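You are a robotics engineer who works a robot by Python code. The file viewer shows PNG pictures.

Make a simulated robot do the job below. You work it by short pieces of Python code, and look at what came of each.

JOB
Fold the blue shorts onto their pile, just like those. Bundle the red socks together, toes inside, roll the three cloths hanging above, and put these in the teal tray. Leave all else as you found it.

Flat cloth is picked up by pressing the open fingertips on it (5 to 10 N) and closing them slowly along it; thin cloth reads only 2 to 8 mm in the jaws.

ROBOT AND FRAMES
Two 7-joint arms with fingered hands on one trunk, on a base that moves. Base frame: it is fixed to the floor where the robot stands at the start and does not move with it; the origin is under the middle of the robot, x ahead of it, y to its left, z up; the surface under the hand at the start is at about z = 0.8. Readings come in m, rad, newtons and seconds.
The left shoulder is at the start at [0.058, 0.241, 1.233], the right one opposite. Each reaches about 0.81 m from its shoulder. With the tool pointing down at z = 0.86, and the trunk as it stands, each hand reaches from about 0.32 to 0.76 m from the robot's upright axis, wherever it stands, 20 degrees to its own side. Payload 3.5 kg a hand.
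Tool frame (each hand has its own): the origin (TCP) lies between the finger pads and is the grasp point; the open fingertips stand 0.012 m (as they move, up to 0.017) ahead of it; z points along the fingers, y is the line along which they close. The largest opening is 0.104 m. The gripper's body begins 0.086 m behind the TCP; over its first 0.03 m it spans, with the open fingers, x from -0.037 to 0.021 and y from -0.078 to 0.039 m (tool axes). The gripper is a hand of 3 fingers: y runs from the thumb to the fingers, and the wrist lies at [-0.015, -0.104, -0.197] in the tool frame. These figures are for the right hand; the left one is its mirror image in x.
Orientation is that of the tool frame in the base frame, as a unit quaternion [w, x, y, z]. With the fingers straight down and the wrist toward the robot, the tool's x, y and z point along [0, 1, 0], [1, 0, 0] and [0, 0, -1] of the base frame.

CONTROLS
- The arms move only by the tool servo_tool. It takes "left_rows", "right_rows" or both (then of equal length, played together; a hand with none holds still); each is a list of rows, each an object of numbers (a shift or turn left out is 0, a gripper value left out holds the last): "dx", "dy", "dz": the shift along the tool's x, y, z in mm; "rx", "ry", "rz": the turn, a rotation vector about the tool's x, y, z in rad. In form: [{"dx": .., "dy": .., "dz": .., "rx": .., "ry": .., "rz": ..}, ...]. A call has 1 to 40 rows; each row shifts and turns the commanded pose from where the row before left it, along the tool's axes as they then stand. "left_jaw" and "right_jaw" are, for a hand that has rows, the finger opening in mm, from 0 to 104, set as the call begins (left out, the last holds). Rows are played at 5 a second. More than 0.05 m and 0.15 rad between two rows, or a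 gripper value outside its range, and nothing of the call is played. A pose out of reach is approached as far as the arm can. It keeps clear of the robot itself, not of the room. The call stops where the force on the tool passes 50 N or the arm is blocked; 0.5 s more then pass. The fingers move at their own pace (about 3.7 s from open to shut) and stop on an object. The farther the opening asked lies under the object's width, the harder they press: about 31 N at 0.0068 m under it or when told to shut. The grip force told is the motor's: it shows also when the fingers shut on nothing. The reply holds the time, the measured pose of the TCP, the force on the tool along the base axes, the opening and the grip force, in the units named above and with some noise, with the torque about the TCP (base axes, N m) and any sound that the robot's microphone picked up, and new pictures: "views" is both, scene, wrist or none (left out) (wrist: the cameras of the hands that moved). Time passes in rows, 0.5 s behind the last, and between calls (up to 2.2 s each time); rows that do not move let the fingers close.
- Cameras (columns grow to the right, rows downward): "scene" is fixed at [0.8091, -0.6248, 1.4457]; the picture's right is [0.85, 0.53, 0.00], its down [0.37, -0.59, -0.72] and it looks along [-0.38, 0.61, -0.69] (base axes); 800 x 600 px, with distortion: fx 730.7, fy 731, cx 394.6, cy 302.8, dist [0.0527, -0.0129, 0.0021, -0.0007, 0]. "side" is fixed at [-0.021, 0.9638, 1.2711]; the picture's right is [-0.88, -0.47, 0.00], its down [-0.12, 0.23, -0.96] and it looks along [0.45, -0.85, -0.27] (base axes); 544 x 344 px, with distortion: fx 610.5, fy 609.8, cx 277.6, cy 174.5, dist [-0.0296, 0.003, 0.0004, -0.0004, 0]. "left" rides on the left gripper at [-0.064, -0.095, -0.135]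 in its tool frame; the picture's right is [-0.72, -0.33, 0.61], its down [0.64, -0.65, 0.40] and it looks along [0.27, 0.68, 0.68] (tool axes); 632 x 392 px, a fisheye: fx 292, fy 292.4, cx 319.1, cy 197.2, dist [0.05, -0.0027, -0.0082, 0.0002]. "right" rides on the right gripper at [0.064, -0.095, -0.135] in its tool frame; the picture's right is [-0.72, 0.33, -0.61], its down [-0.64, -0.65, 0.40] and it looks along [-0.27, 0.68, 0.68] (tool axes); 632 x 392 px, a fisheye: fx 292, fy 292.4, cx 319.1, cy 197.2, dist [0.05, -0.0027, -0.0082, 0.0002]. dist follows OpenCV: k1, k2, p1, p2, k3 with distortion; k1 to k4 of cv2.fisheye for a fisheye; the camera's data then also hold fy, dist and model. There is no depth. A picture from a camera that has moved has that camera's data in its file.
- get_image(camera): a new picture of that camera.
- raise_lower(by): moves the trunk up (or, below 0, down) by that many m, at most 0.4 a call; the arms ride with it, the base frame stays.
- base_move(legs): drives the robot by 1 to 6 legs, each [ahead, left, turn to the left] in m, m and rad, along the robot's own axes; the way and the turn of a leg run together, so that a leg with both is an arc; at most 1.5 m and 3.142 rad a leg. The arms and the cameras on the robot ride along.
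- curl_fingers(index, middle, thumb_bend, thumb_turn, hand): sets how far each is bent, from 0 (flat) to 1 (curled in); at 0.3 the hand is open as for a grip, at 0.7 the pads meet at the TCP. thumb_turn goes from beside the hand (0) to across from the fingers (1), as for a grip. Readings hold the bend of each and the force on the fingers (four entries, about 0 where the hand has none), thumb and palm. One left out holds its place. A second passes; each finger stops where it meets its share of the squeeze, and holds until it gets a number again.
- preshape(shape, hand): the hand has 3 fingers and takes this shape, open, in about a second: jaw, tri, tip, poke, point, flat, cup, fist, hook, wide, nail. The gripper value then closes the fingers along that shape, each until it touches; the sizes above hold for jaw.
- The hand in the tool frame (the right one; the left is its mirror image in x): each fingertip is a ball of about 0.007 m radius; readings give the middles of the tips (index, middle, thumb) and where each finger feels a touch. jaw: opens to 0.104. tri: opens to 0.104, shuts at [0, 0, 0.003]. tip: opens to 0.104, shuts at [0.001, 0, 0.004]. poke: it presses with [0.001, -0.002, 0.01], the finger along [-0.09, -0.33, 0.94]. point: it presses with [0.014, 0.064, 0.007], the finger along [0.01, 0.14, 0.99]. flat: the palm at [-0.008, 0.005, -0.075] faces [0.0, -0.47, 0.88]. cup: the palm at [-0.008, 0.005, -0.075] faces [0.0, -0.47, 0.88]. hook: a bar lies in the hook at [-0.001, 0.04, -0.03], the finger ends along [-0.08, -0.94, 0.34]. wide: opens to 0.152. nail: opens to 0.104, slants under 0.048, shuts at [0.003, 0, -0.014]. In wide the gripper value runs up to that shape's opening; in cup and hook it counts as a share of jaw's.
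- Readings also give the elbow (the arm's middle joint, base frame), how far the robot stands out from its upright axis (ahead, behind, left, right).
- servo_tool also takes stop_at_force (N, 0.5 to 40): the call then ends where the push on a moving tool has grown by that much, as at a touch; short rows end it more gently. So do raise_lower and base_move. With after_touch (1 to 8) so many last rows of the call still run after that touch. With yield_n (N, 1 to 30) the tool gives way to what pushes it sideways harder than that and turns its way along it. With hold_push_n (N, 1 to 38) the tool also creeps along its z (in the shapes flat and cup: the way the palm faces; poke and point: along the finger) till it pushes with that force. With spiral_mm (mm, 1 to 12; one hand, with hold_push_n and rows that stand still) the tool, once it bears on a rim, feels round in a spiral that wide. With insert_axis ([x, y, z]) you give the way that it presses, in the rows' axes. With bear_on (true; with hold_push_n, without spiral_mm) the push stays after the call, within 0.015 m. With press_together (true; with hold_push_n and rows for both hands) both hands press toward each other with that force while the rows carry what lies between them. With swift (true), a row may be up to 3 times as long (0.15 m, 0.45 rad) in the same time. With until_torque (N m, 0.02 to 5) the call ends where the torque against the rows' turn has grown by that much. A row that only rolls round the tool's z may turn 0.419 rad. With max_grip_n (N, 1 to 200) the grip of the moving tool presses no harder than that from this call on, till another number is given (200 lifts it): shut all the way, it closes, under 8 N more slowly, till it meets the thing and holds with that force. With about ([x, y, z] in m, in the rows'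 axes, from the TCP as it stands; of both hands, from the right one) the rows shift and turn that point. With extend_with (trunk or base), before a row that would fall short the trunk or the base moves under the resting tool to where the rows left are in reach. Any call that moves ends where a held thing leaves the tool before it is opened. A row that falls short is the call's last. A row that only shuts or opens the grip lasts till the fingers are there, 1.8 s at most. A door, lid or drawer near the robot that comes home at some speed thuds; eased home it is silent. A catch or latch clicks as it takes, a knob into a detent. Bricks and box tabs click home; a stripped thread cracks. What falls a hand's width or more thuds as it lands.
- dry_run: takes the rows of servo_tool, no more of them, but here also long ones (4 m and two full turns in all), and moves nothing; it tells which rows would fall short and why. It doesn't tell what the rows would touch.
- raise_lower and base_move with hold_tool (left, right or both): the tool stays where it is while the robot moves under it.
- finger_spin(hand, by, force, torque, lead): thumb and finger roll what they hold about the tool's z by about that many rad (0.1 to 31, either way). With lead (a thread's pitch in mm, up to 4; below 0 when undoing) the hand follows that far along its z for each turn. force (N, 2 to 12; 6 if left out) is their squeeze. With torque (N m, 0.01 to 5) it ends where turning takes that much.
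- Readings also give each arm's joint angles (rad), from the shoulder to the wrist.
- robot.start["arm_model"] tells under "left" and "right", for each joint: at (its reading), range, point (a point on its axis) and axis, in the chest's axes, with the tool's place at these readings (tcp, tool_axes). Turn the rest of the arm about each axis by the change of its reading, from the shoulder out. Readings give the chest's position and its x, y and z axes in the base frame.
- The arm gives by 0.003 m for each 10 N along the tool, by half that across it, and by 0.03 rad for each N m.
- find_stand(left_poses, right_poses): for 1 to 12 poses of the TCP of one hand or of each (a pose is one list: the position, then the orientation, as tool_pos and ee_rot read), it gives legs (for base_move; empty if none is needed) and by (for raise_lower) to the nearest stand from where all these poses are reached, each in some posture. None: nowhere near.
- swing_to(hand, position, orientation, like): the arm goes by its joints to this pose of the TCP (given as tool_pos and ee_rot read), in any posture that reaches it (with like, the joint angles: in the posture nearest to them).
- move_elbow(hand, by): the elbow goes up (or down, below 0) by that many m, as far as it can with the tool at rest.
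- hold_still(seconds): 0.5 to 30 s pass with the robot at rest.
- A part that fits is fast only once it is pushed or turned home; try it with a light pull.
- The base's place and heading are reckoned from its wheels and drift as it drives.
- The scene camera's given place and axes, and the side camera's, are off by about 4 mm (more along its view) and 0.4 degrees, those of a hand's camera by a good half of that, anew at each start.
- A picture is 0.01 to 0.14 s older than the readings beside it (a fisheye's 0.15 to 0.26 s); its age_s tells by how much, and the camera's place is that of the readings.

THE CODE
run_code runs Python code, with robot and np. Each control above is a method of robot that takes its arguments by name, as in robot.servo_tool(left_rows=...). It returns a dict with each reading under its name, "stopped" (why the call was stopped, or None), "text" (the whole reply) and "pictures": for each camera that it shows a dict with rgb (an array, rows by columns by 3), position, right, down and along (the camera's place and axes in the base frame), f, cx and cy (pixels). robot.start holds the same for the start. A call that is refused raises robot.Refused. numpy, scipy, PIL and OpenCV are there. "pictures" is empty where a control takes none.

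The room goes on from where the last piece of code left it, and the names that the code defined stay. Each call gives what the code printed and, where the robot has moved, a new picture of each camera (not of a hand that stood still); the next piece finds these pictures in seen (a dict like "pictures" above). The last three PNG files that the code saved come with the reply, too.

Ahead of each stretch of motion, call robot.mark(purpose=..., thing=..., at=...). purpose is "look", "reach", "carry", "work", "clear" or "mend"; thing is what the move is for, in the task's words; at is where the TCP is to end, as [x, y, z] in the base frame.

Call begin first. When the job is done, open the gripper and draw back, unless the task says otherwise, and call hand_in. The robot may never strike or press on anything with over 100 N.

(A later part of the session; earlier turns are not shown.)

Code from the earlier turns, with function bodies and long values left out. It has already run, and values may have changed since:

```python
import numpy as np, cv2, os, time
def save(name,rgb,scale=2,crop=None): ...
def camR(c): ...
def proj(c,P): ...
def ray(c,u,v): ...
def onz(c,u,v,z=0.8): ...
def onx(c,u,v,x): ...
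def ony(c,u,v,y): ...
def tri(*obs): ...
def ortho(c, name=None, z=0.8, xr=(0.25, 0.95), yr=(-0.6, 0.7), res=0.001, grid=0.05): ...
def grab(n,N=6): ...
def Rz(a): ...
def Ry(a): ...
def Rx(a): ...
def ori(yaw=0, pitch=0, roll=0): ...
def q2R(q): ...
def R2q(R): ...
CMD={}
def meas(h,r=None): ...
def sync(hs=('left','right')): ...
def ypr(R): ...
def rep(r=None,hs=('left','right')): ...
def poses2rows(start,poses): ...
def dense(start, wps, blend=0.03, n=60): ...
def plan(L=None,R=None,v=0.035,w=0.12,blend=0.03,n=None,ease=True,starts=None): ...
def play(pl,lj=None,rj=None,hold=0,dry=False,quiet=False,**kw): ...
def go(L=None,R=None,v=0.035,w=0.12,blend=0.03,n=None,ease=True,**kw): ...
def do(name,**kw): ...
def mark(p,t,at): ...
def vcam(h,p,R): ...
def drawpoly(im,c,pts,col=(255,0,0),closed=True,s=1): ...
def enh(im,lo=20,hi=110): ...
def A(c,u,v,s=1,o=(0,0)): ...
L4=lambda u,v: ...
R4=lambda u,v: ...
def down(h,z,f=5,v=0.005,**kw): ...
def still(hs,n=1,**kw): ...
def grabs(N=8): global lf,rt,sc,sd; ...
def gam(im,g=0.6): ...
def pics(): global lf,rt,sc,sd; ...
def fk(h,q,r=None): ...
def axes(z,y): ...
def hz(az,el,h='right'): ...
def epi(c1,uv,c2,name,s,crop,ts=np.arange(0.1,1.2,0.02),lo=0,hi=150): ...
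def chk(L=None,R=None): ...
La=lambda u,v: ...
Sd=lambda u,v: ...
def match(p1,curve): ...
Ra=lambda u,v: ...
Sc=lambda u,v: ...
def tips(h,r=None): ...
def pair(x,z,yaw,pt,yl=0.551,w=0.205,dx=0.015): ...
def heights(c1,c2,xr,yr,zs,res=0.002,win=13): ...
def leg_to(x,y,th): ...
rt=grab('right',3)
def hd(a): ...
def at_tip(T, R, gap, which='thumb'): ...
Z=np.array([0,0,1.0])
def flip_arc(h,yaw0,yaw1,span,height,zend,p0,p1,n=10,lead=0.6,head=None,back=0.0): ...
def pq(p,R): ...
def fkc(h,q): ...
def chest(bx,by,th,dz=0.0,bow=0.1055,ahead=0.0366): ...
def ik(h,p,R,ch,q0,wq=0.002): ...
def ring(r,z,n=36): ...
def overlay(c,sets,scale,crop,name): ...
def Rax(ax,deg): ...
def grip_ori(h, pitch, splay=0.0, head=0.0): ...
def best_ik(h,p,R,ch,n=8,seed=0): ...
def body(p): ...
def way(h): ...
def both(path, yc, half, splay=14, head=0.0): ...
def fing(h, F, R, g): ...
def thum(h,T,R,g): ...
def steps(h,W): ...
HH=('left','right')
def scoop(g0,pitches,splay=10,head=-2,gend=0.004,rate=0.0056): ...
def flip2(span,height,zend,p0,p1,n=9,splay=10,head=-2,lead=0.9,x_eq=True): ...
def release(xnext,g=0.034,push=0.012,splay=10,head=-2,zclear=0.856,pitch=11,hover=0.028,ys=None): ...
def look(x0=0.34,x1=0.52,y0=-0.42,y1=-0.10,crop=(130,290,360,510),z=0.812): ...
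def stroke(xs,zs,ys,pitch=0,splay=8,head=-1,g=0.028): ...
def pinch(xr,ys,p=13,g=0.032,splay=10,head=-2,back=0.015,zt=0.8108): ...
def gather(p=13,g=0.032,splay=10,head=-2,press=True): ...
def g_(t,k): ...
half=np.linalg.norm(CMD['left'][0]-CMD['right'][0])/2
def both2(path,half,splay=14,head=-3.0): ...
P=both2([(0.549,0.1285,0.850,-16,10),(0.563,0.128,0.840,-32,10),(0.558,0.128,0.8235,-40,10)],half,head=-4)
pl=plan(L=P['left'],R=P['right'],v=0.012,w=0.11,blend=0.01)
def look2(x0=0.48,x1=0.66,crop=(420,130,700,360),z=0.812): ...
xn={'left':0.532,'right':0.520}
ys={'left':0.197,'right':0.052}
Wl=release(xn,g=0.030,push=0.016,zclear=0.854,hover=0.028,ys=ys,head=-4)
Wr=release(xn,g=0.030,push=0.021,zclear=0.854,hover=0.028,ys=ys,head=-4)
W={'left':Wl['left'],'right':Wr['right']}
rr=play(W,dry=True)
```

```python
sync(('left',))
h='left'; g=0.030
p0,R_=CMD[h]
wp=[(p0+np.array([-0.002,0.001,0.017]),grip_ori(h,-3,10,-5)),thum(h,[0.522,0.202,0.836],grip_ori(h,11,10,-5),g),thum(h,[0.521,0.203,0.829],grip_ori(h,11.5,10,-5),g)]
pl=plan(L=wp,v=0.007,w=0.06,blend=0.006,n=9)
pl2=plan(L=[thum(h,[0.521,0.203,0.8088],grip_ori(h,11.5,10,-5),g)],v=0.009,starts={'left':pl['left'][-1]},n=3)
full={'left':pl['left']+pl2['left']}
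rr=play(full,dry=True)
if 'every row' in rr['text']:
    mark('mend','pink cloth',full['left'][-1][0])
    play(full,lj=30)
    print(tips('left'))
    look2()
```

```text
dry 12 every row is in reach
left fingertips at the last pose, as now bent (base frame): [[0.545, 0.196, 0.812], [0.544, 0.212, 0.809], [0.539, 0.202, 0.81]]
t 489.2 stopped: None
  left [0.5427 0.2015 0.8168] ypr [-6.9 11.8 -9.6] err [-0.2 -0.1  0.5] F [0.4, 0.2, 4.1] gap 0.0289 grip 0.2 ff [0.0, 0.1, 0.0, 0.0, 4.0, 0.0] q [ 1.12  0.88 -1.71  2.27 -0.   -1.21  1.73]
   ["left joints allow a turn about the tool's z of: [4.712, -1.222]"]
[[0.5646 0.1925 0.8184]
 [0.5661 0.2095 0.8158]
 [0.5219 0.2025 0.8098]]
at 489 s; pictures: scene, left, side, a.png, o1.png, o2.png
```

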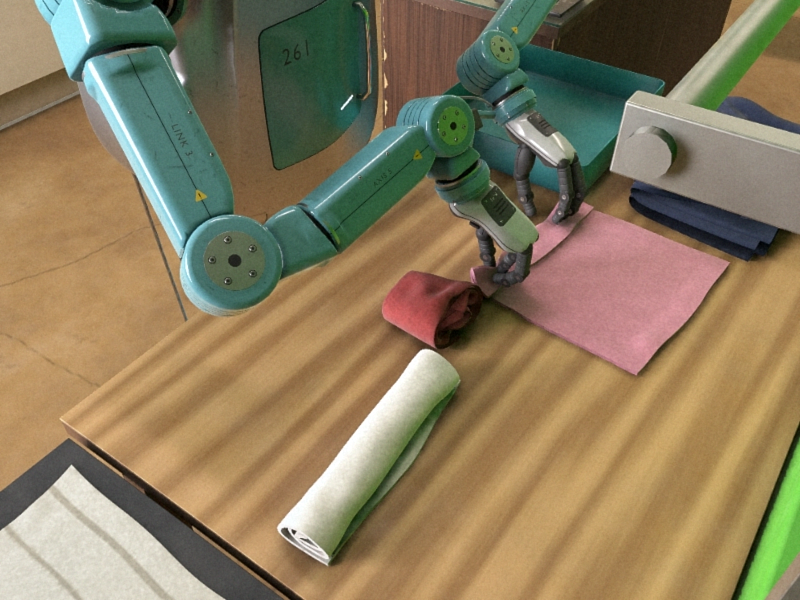

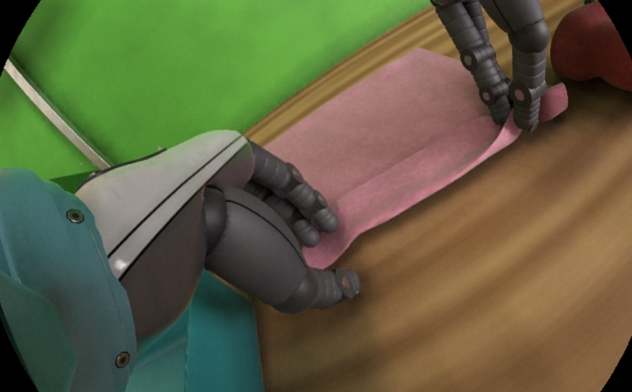

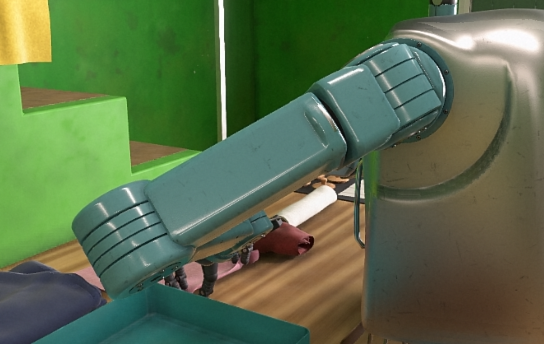

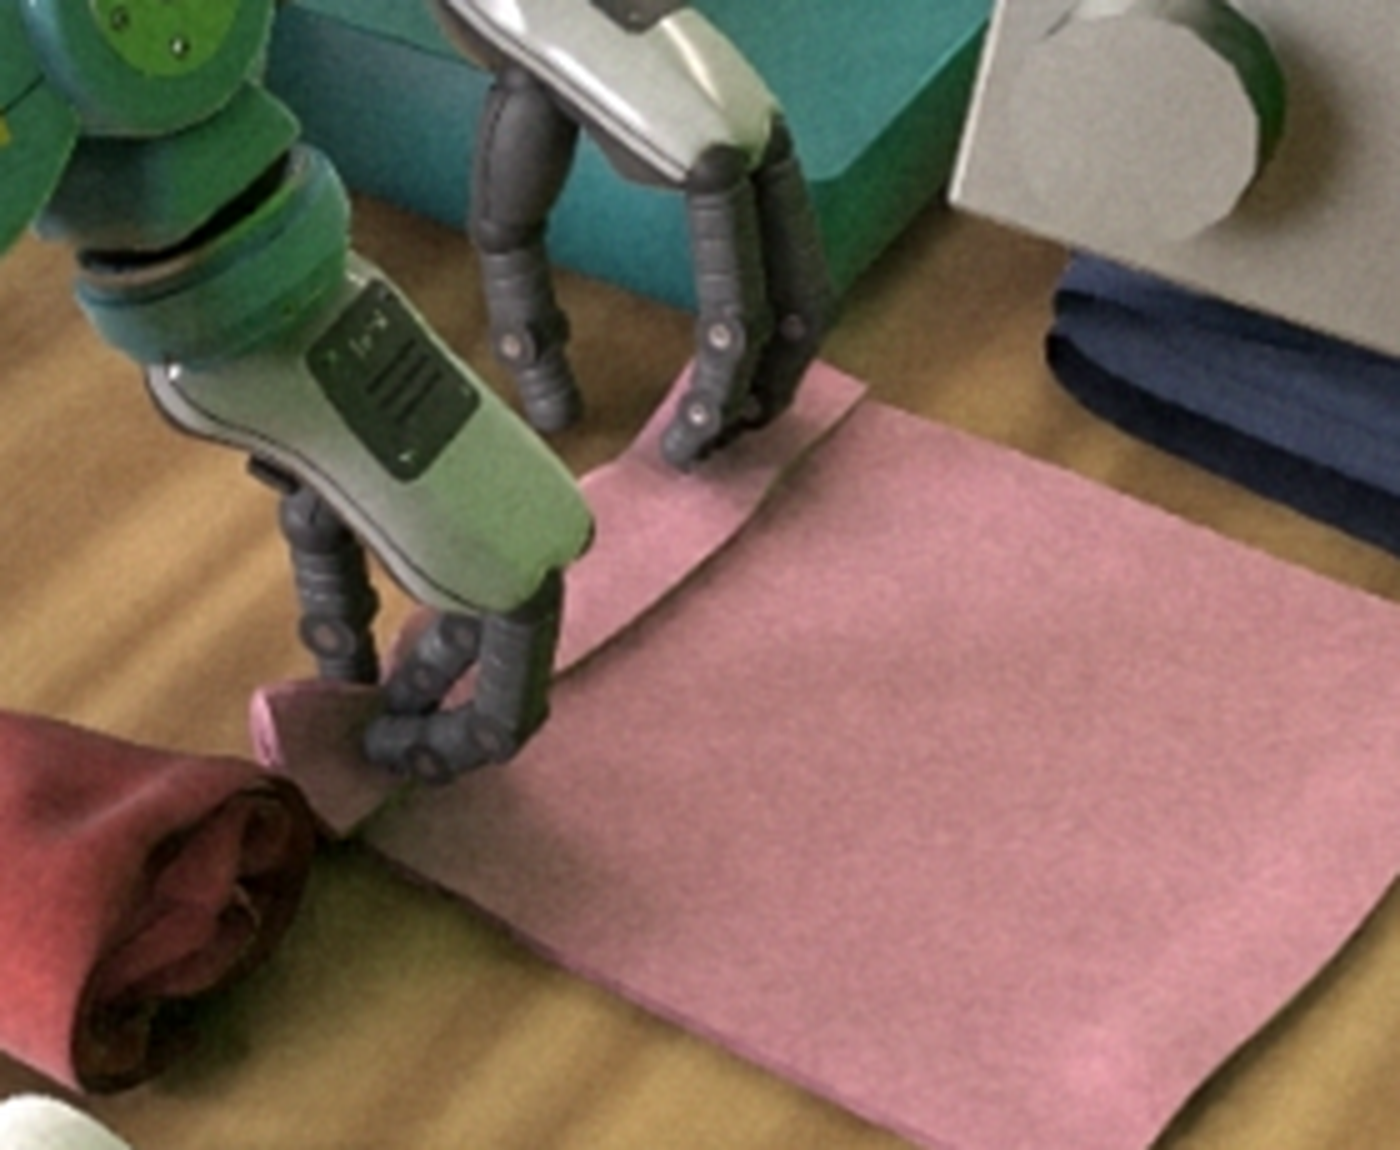

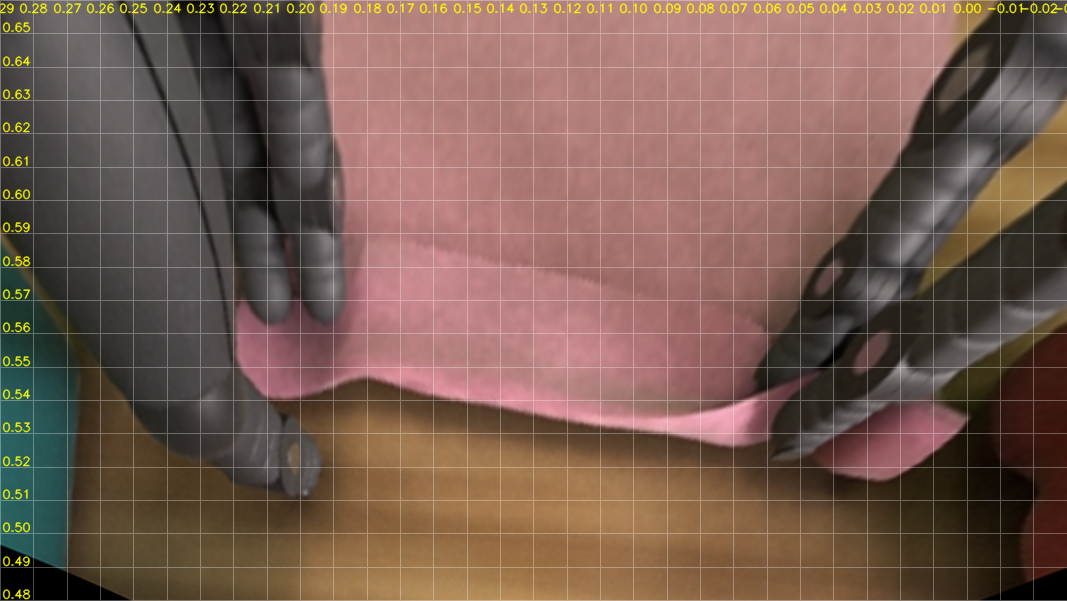

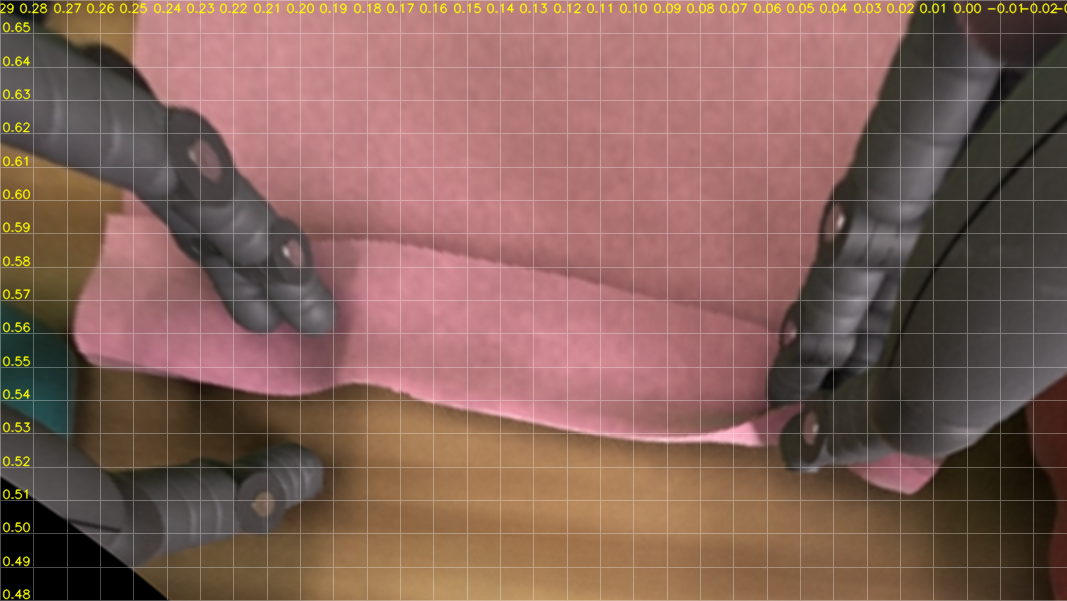

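```python
W=scoop(0.030,[11,12,13.5,15,14,8,0,-8],head=-5)
Wl=[(p+hd(-5)*min(1,(k+1)/2)*0.005,R) for k,(p,R) in enumerate(W['left'])]
print(np.round(np.max(steps('left',Wl),axis=0),3))
play({'left':Wl},lj=0,hold_push_n=4)
for h in HH: 
    t=tips(h); print(h,t.round(4).tolist(), round(np.linalg.norm(t[:2].mean(0)-t[2]),4))
look2()
```

```text
[5.2  0.14]
t 491.3 stopped: None
  left [0.5621 0.2    0.8187] ypr [-3.4 -8.1 -9.9] err [ 0.3  0.1 -3.9] F [0.8, 0.4, 1.7] gap 0.0 grip 15.2 ff [0.0, 0.0, 0.0, 0.0, 0.0, 0.0] q [ 1.3   0.82 -1.63  2.08  0.65 -1.13  1.48]
   ["left joints allow a turn about the tool's z of: [0.698, -1.92]"]
left [[0.5627, 0.1921, 0.8153], [0.5637, 0.2104, 0.8145], [0.5581, 0.2012, 0.8157]] 0.0051
right [[0.5431, 0.0569, 0.8165], [0.5451, 0.0396, 0.8131], [0.5279, 0.0523, 0.8182]] 0.0171
at 491 s; pictures: scene, left, side, a.png, o1.png, o2.png
```

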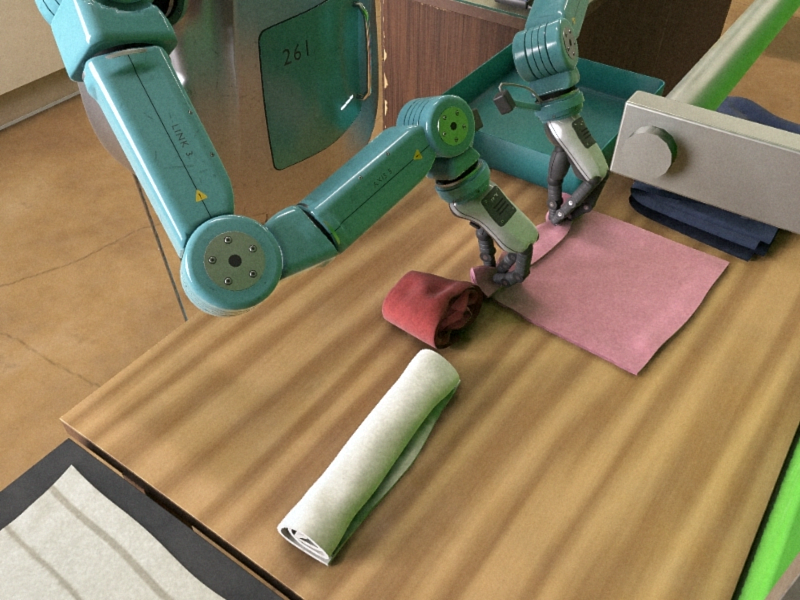

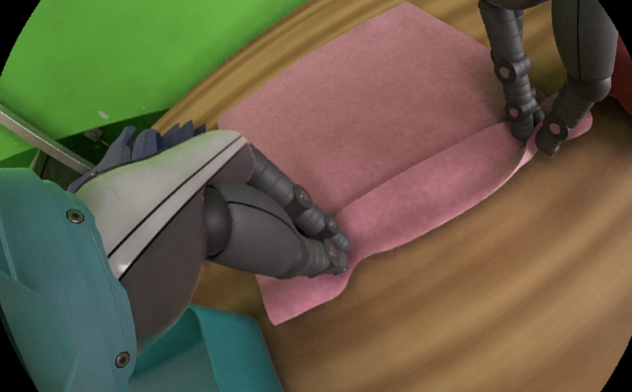

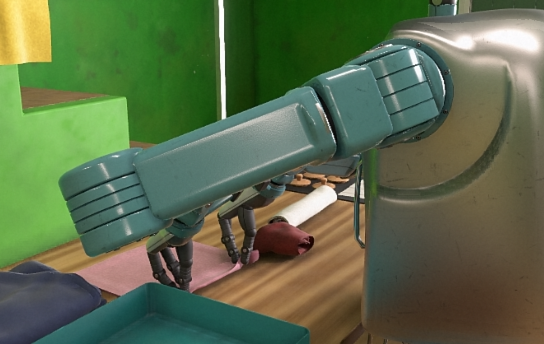

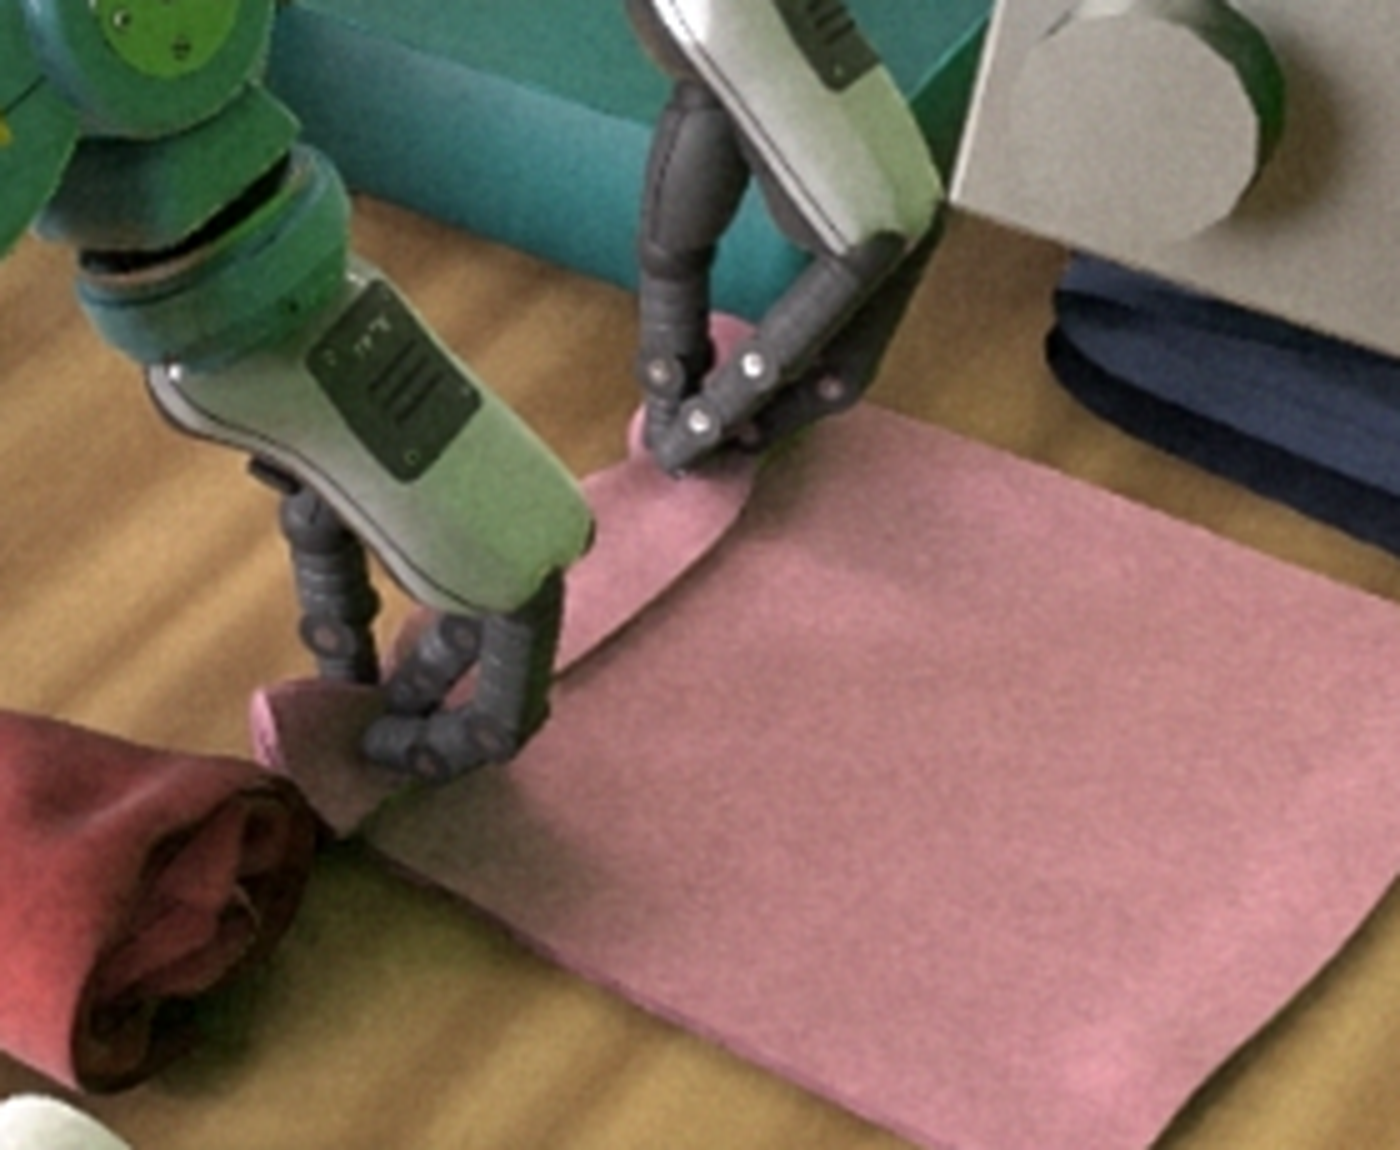

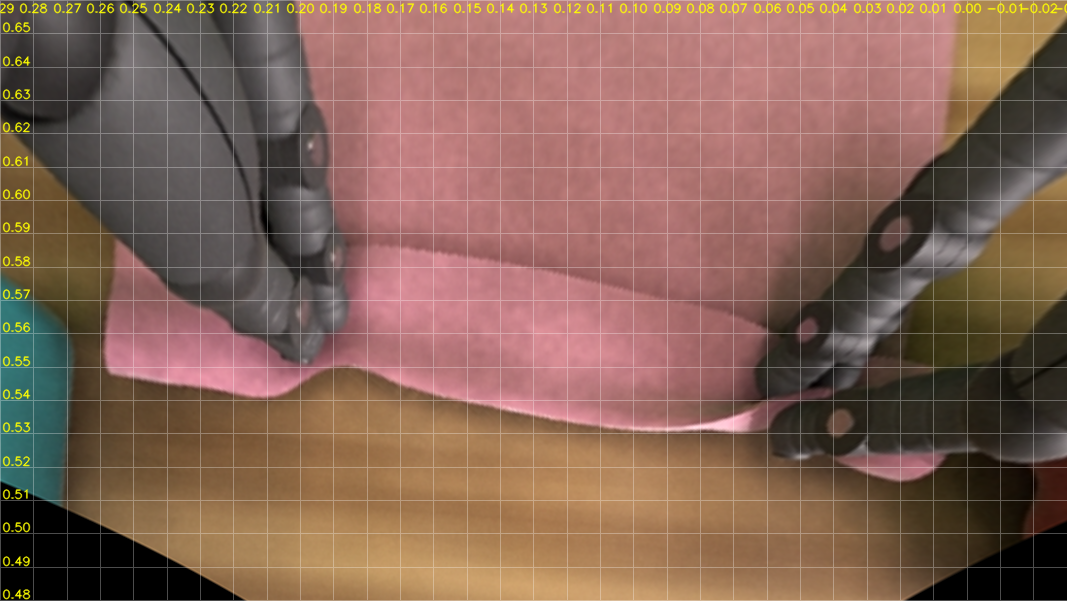

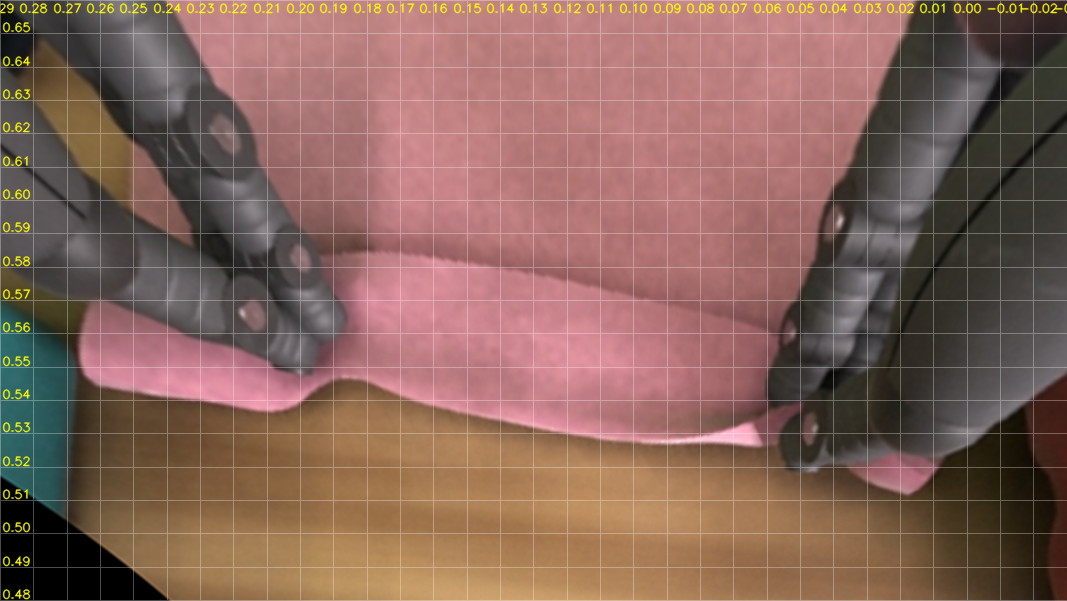

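```python
sync()
RSTART=CMD['right'][0].copy()
h='left'; g=0.034
p0,R_=CMD[h]
wpL=[(p0+np.array([-0.001,-0.002,0.019]),grip_ori(h,-3,10,-5)),thum(h,[0.528,0.191,0.840],grip_ori(h,9,10,-5),g),thum(h,[0.526,0.190,0.834],grip_ori(h,9,10,-5),g)]
pL=plan(L=wpL,v=0.007,w=0.06,blend=0.006,n=9)
pr=CMD['right'][0]
pR=plan(R=[(pr+np.array([0.008,0,0.020]),grip_ori('right',-14,10,-5))],n=9)
full={'left':pL['left'],'right':pR['right']}
rr=play(full,dry=True)
if 'every row' in rr['text']:
    mark('mend','pink cloth',full['left'][-1][0])
    play(full,lj=34)
    print(tips('left'))
    look2()
    save('a.png',rt['rgb'],4,(0,40,340,300))
```

```text
dry 9 every row is in reach
left fingertips at the last pose, as now bent (base frame): [[0.551, 0.18, 0.838], [0.552, 0.198, 0.834], [0.547, 0.189, 0.836]]
right fingertips at the last pose, as now bent (base frame): [[0.551, 0.057, 0.835], [0.552, 0.04, 0.831], [0.535, 0.052, 0.837]]
t 493.6 stopped: None
  left [0.55   0.188  0.8404] ypr [ -6.6   9.2 -10.1] err [-0.2 -0.4 -0.4] F [0.4, -0.4, 0.4] gap 0.0318 grip 0.1 ff [0.1, 0.0, 0.0, 0.0, 0.0, 0.0] q [ 1.2   0.85 -1.67  2.29  0.16 -1.25  1.69]
  right [0.5488 0.0501 0.8378] ypr [ -7.6 -14.6   9.9] err [-0.2 -0.3 -2. ] F [0.2, -0.8, -0.7] gap 0.0 grip 15.5 ff [0.0, 0.0, 0.0, 0.0, 0.0, 0.0] q [ 0.94  0.35 -1.12  1.92  0.55 -1.64  1.35]
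   ["left joints allow a turn about the tool's z of: [1.396, -1.222]", "right joints allow a turn about the tool's z of: [1.92, -3.665]"]
[[0.5723 0.1795 0.8417]
 [0.5754 0.1959 0.839 ]
 [0.5259 0.1899 0.8336]]
at 494 s; pictures: scene, right, left, side, o1.png, o2.png, a.png
```

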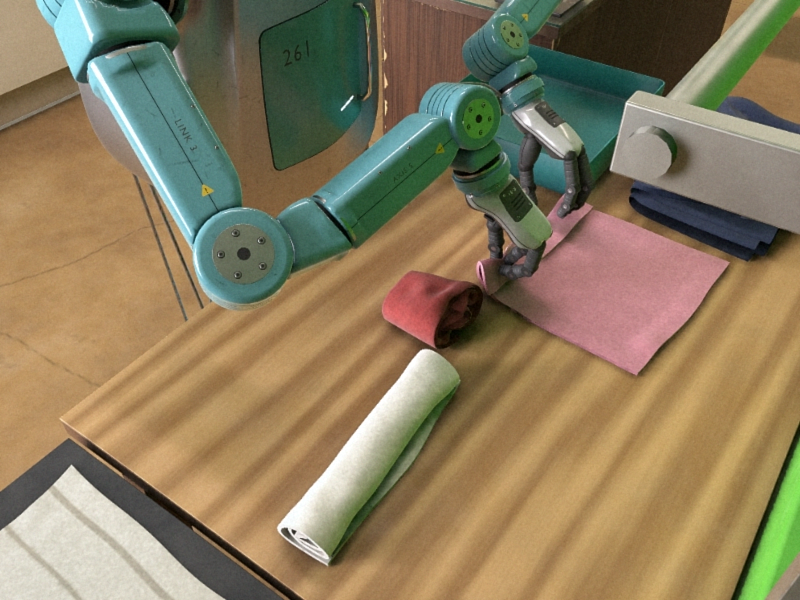

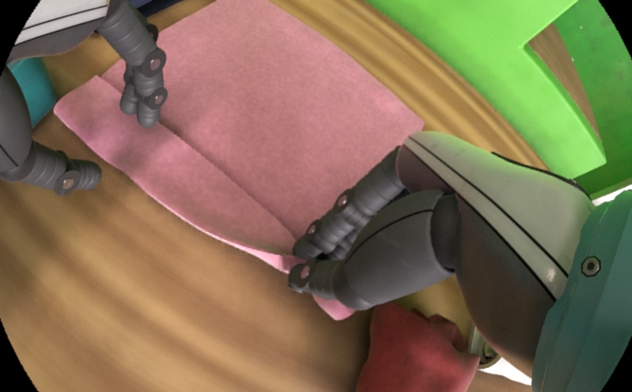

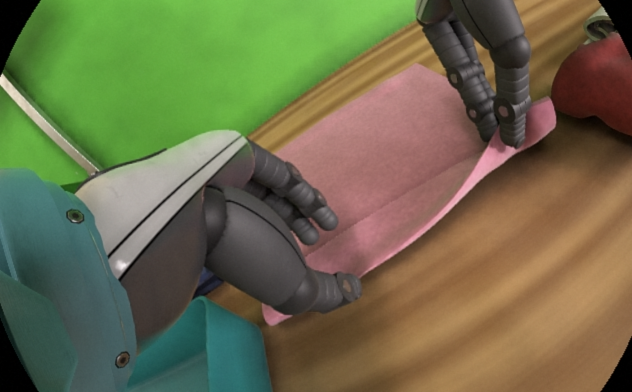

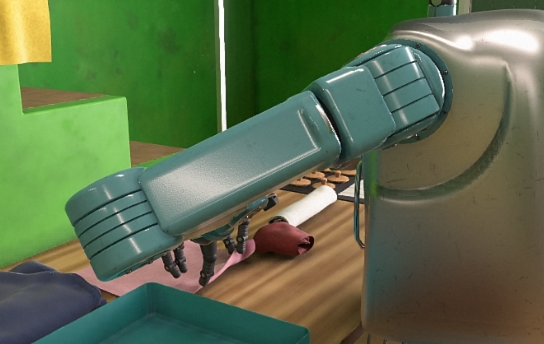

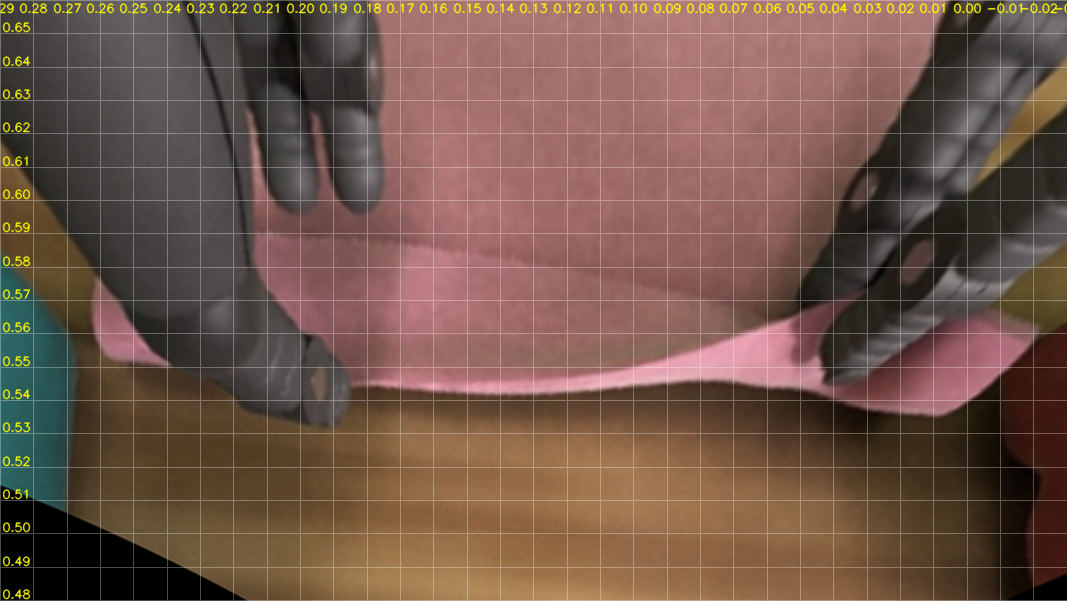

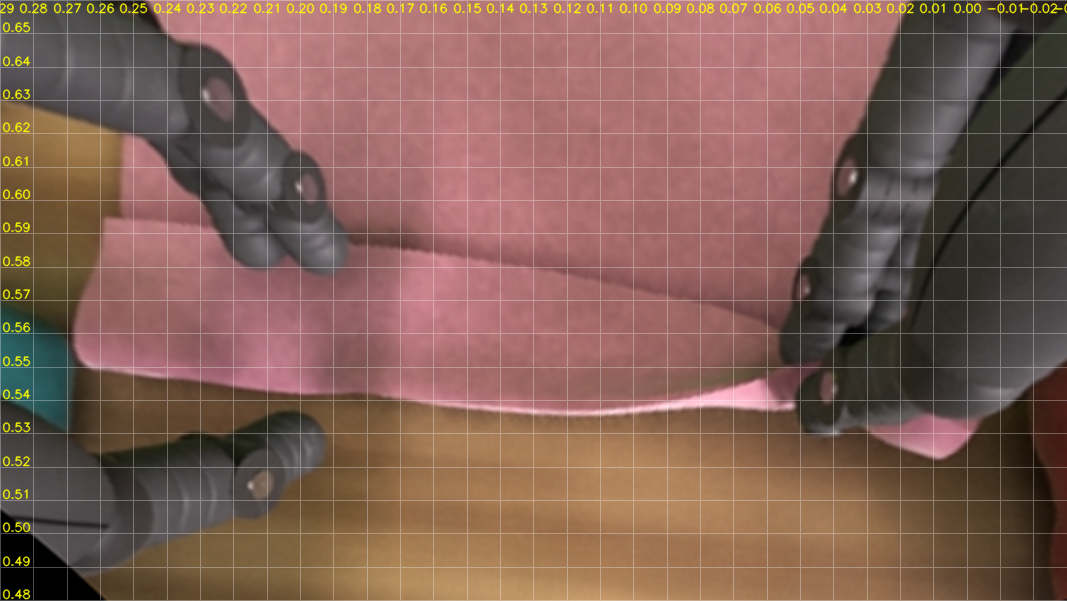

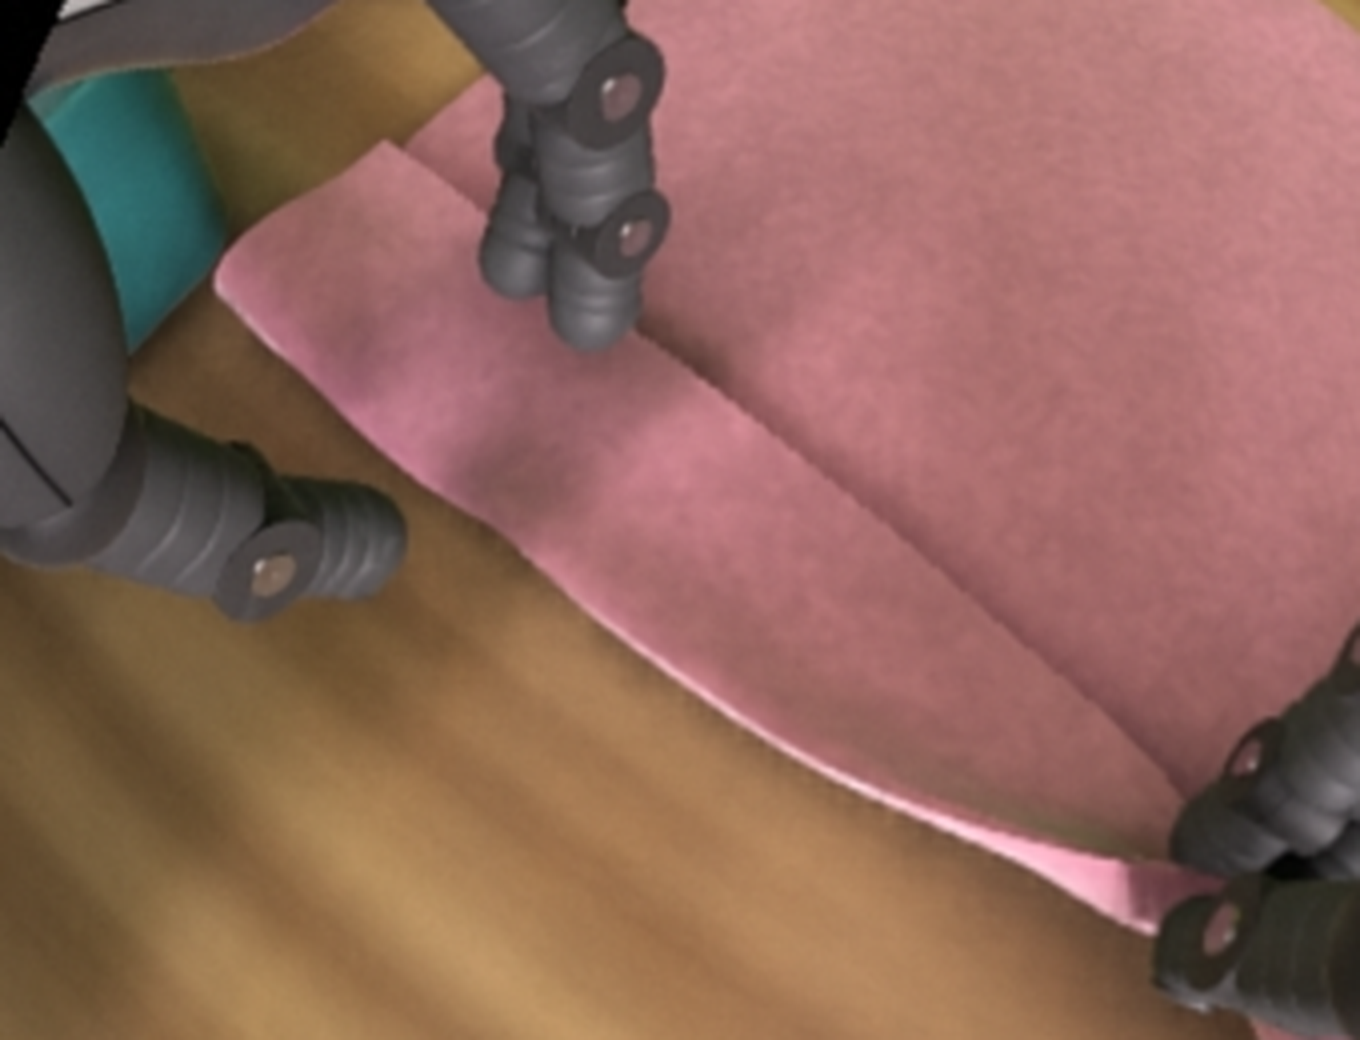

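```python
def scoop_rows(h,Fx,y,Fz0,Fz1,g0,Tz=0.8092,splay=10,head=-5,rate=0.0056,pend=-6,pmax=19):
    # the thumb slides along the table to the fingers, which stay put; then the hand turns upright
    u_=hd(head); F=np.array([Fx,y,0.0]); W=[]; n=int(np.ceil((g0-0.004)/rate+0.2))
    for k in range(0,n+1):
        g=g0 if k==0 else max(0.004,g0-rate*(k-0.2)); d=g+0.015
        Fz=Fz0+(Fz1-Fz0)*min(1,k/3)
        p=min(pmax,np.degrees(np.arcsin((Fz-Tz+0.001)/d)))
        R=grip_ori(h,p,splay,head)
        P,_=fing(h,F+Z*Fz,R,g); W.append((P,R))
    m=int(np.ceil((p-pend)/8.2))
    for j in range(1,m+1):
        R=grip_ori(h,p+(pend-p)*j/m,splay,head)
        W.append(fing(h,F+Z*(Fz1+0.0005*j),R,0.004))
    return W
S=scoop_rows('left',0.577,0.171,0.8178,0.8162,0.034)
sync(('left',))
pl=plan(L=[(S[0][0]+Z*0.012,S[0][1]),S[0]],v=0.010,blend=0.006)
rr=play({'left':pl['left']+S[1:]},dry=True)
print(np.round(np.max(steps('left',pl['left']+S[1:]),axis=0),3))
if 'every row' in rr['text']:
    play(pl)
    print(tips('left'))
    look2()
    save('a.png',rt['rgb'],4,(0,40,340,300))
```

```text
dry 15 every row is in reach
left fingertips at the last pose, as now bent (base frame): [[0.59, 0.161, 0.818], [0.592, 0.178, 0.815], [0.543, 0.172, 0.823]]
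[7.8   0.109]
t 495.0 stopped: None
  left [0.5523 0.1714 0.8177] ypr [-7.  11.4 -9.6] err [-0.2  0.   0.3] F [-0.3, 0.7, 3.0] gap 0.0318 grip 0.0 ff [0.0, 0.0, 0.1, 0.0, 2.5, 0.0] q [ 1.13  0.77 -1.69  2.22  0.04 -1.26  1.72]
   ["left joints allow a turn about the tool's z of: [4.189, -1.047]"]
[[0.5746 0.1629 0.8198]
 [0.5778 0.1793 0.8173]
 [0.5285 0.1733 0.81  ]]
at 495 s; pictures: scene, left, side, o1.png, o2.png, a.png
```

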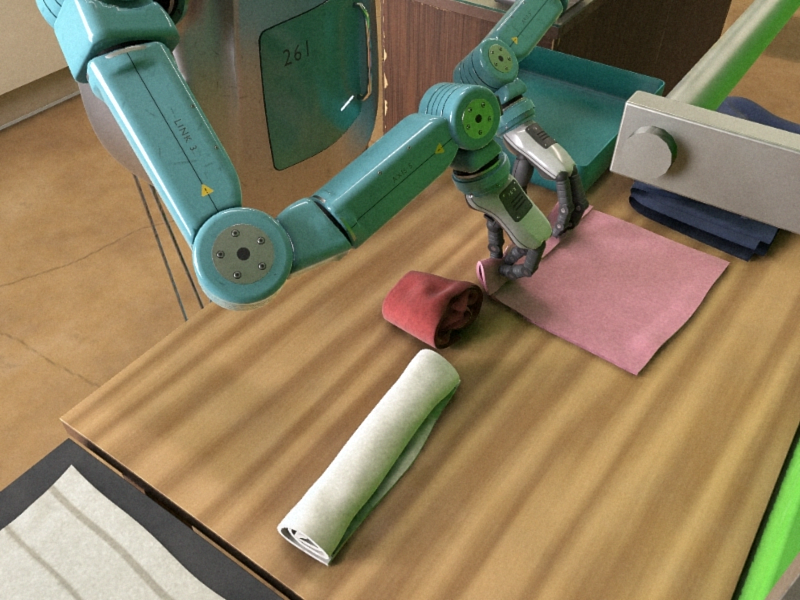

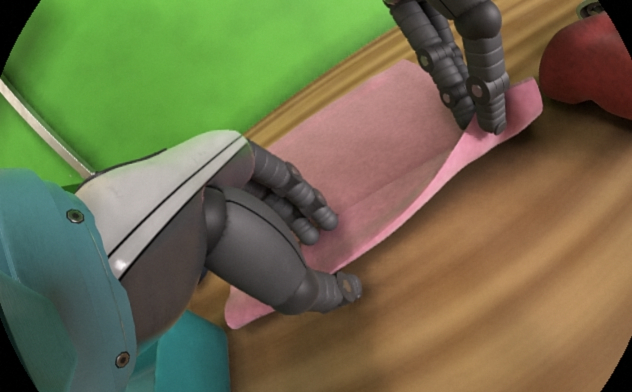

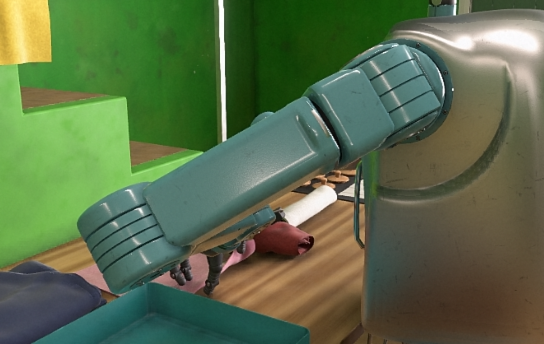

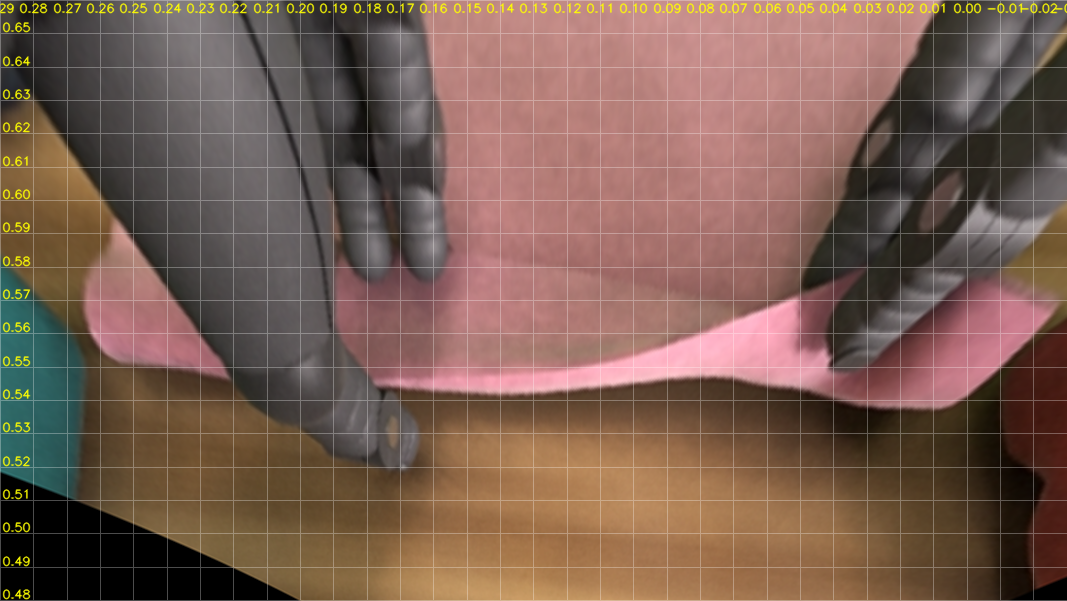

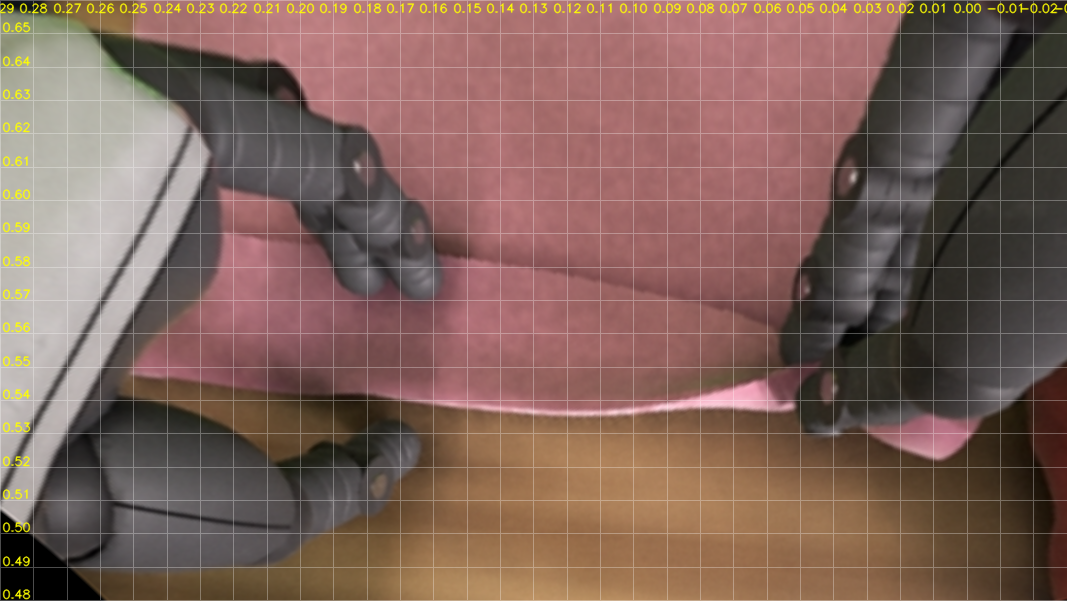

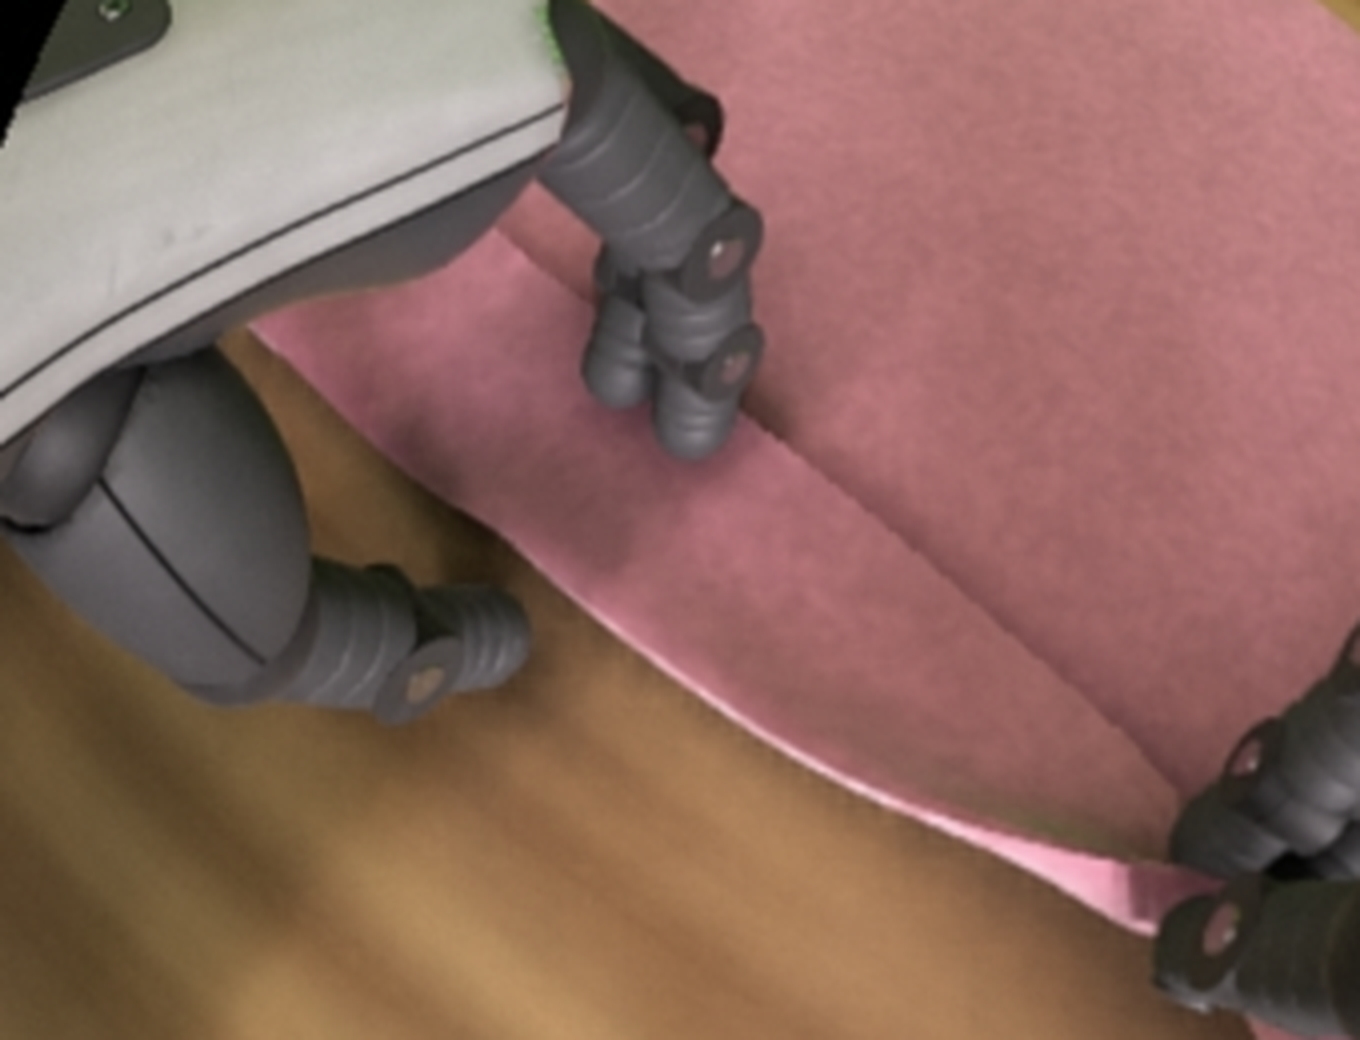

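```python
S=scoop_rows('left',0.576,0.171,0.8168,0.8158,0.034,Tz=0.8090)
play({'left':S[1:]},lj=0)
for h in HH: 
    t=tips(h); print(h,t.round(4).tolist(), round(np.linalg.norm(t[:2].mean(0)-t[2]),4))
look2()
```

```text
t 497.5 stopped: None
  left [0.5671 0.17   0.823 ] ypr [-4.  -6.  -9.8] err [-0.3  0.  -0.1] F [0.8, 0.5, 1.0] gap 0.0007 grip 14.9 ff [0.0, 0.0, 0.0, 0.0, 0.0, 0.1] q [ 1.31  0.73 -1.63  2.06  0.6  -1.18  1.53]
   ["left joints allow a turn about the tool's z of: [0.873, -0.873]"]
left [[0.5702, 0.1626, 0.8204], [0.5709, 0.18, 0.8169], [0.5525, 0.1697, 0.8219]] 0.0184
right [[0.5506, 0.0566, 0.8345], [0.5513, 0.0393, 0.8309], [0.5356, 0.052, 0.8378]] 0.0167
at 498 s; pictures: scene, left, side, a.png, o1.png, o2.png
```

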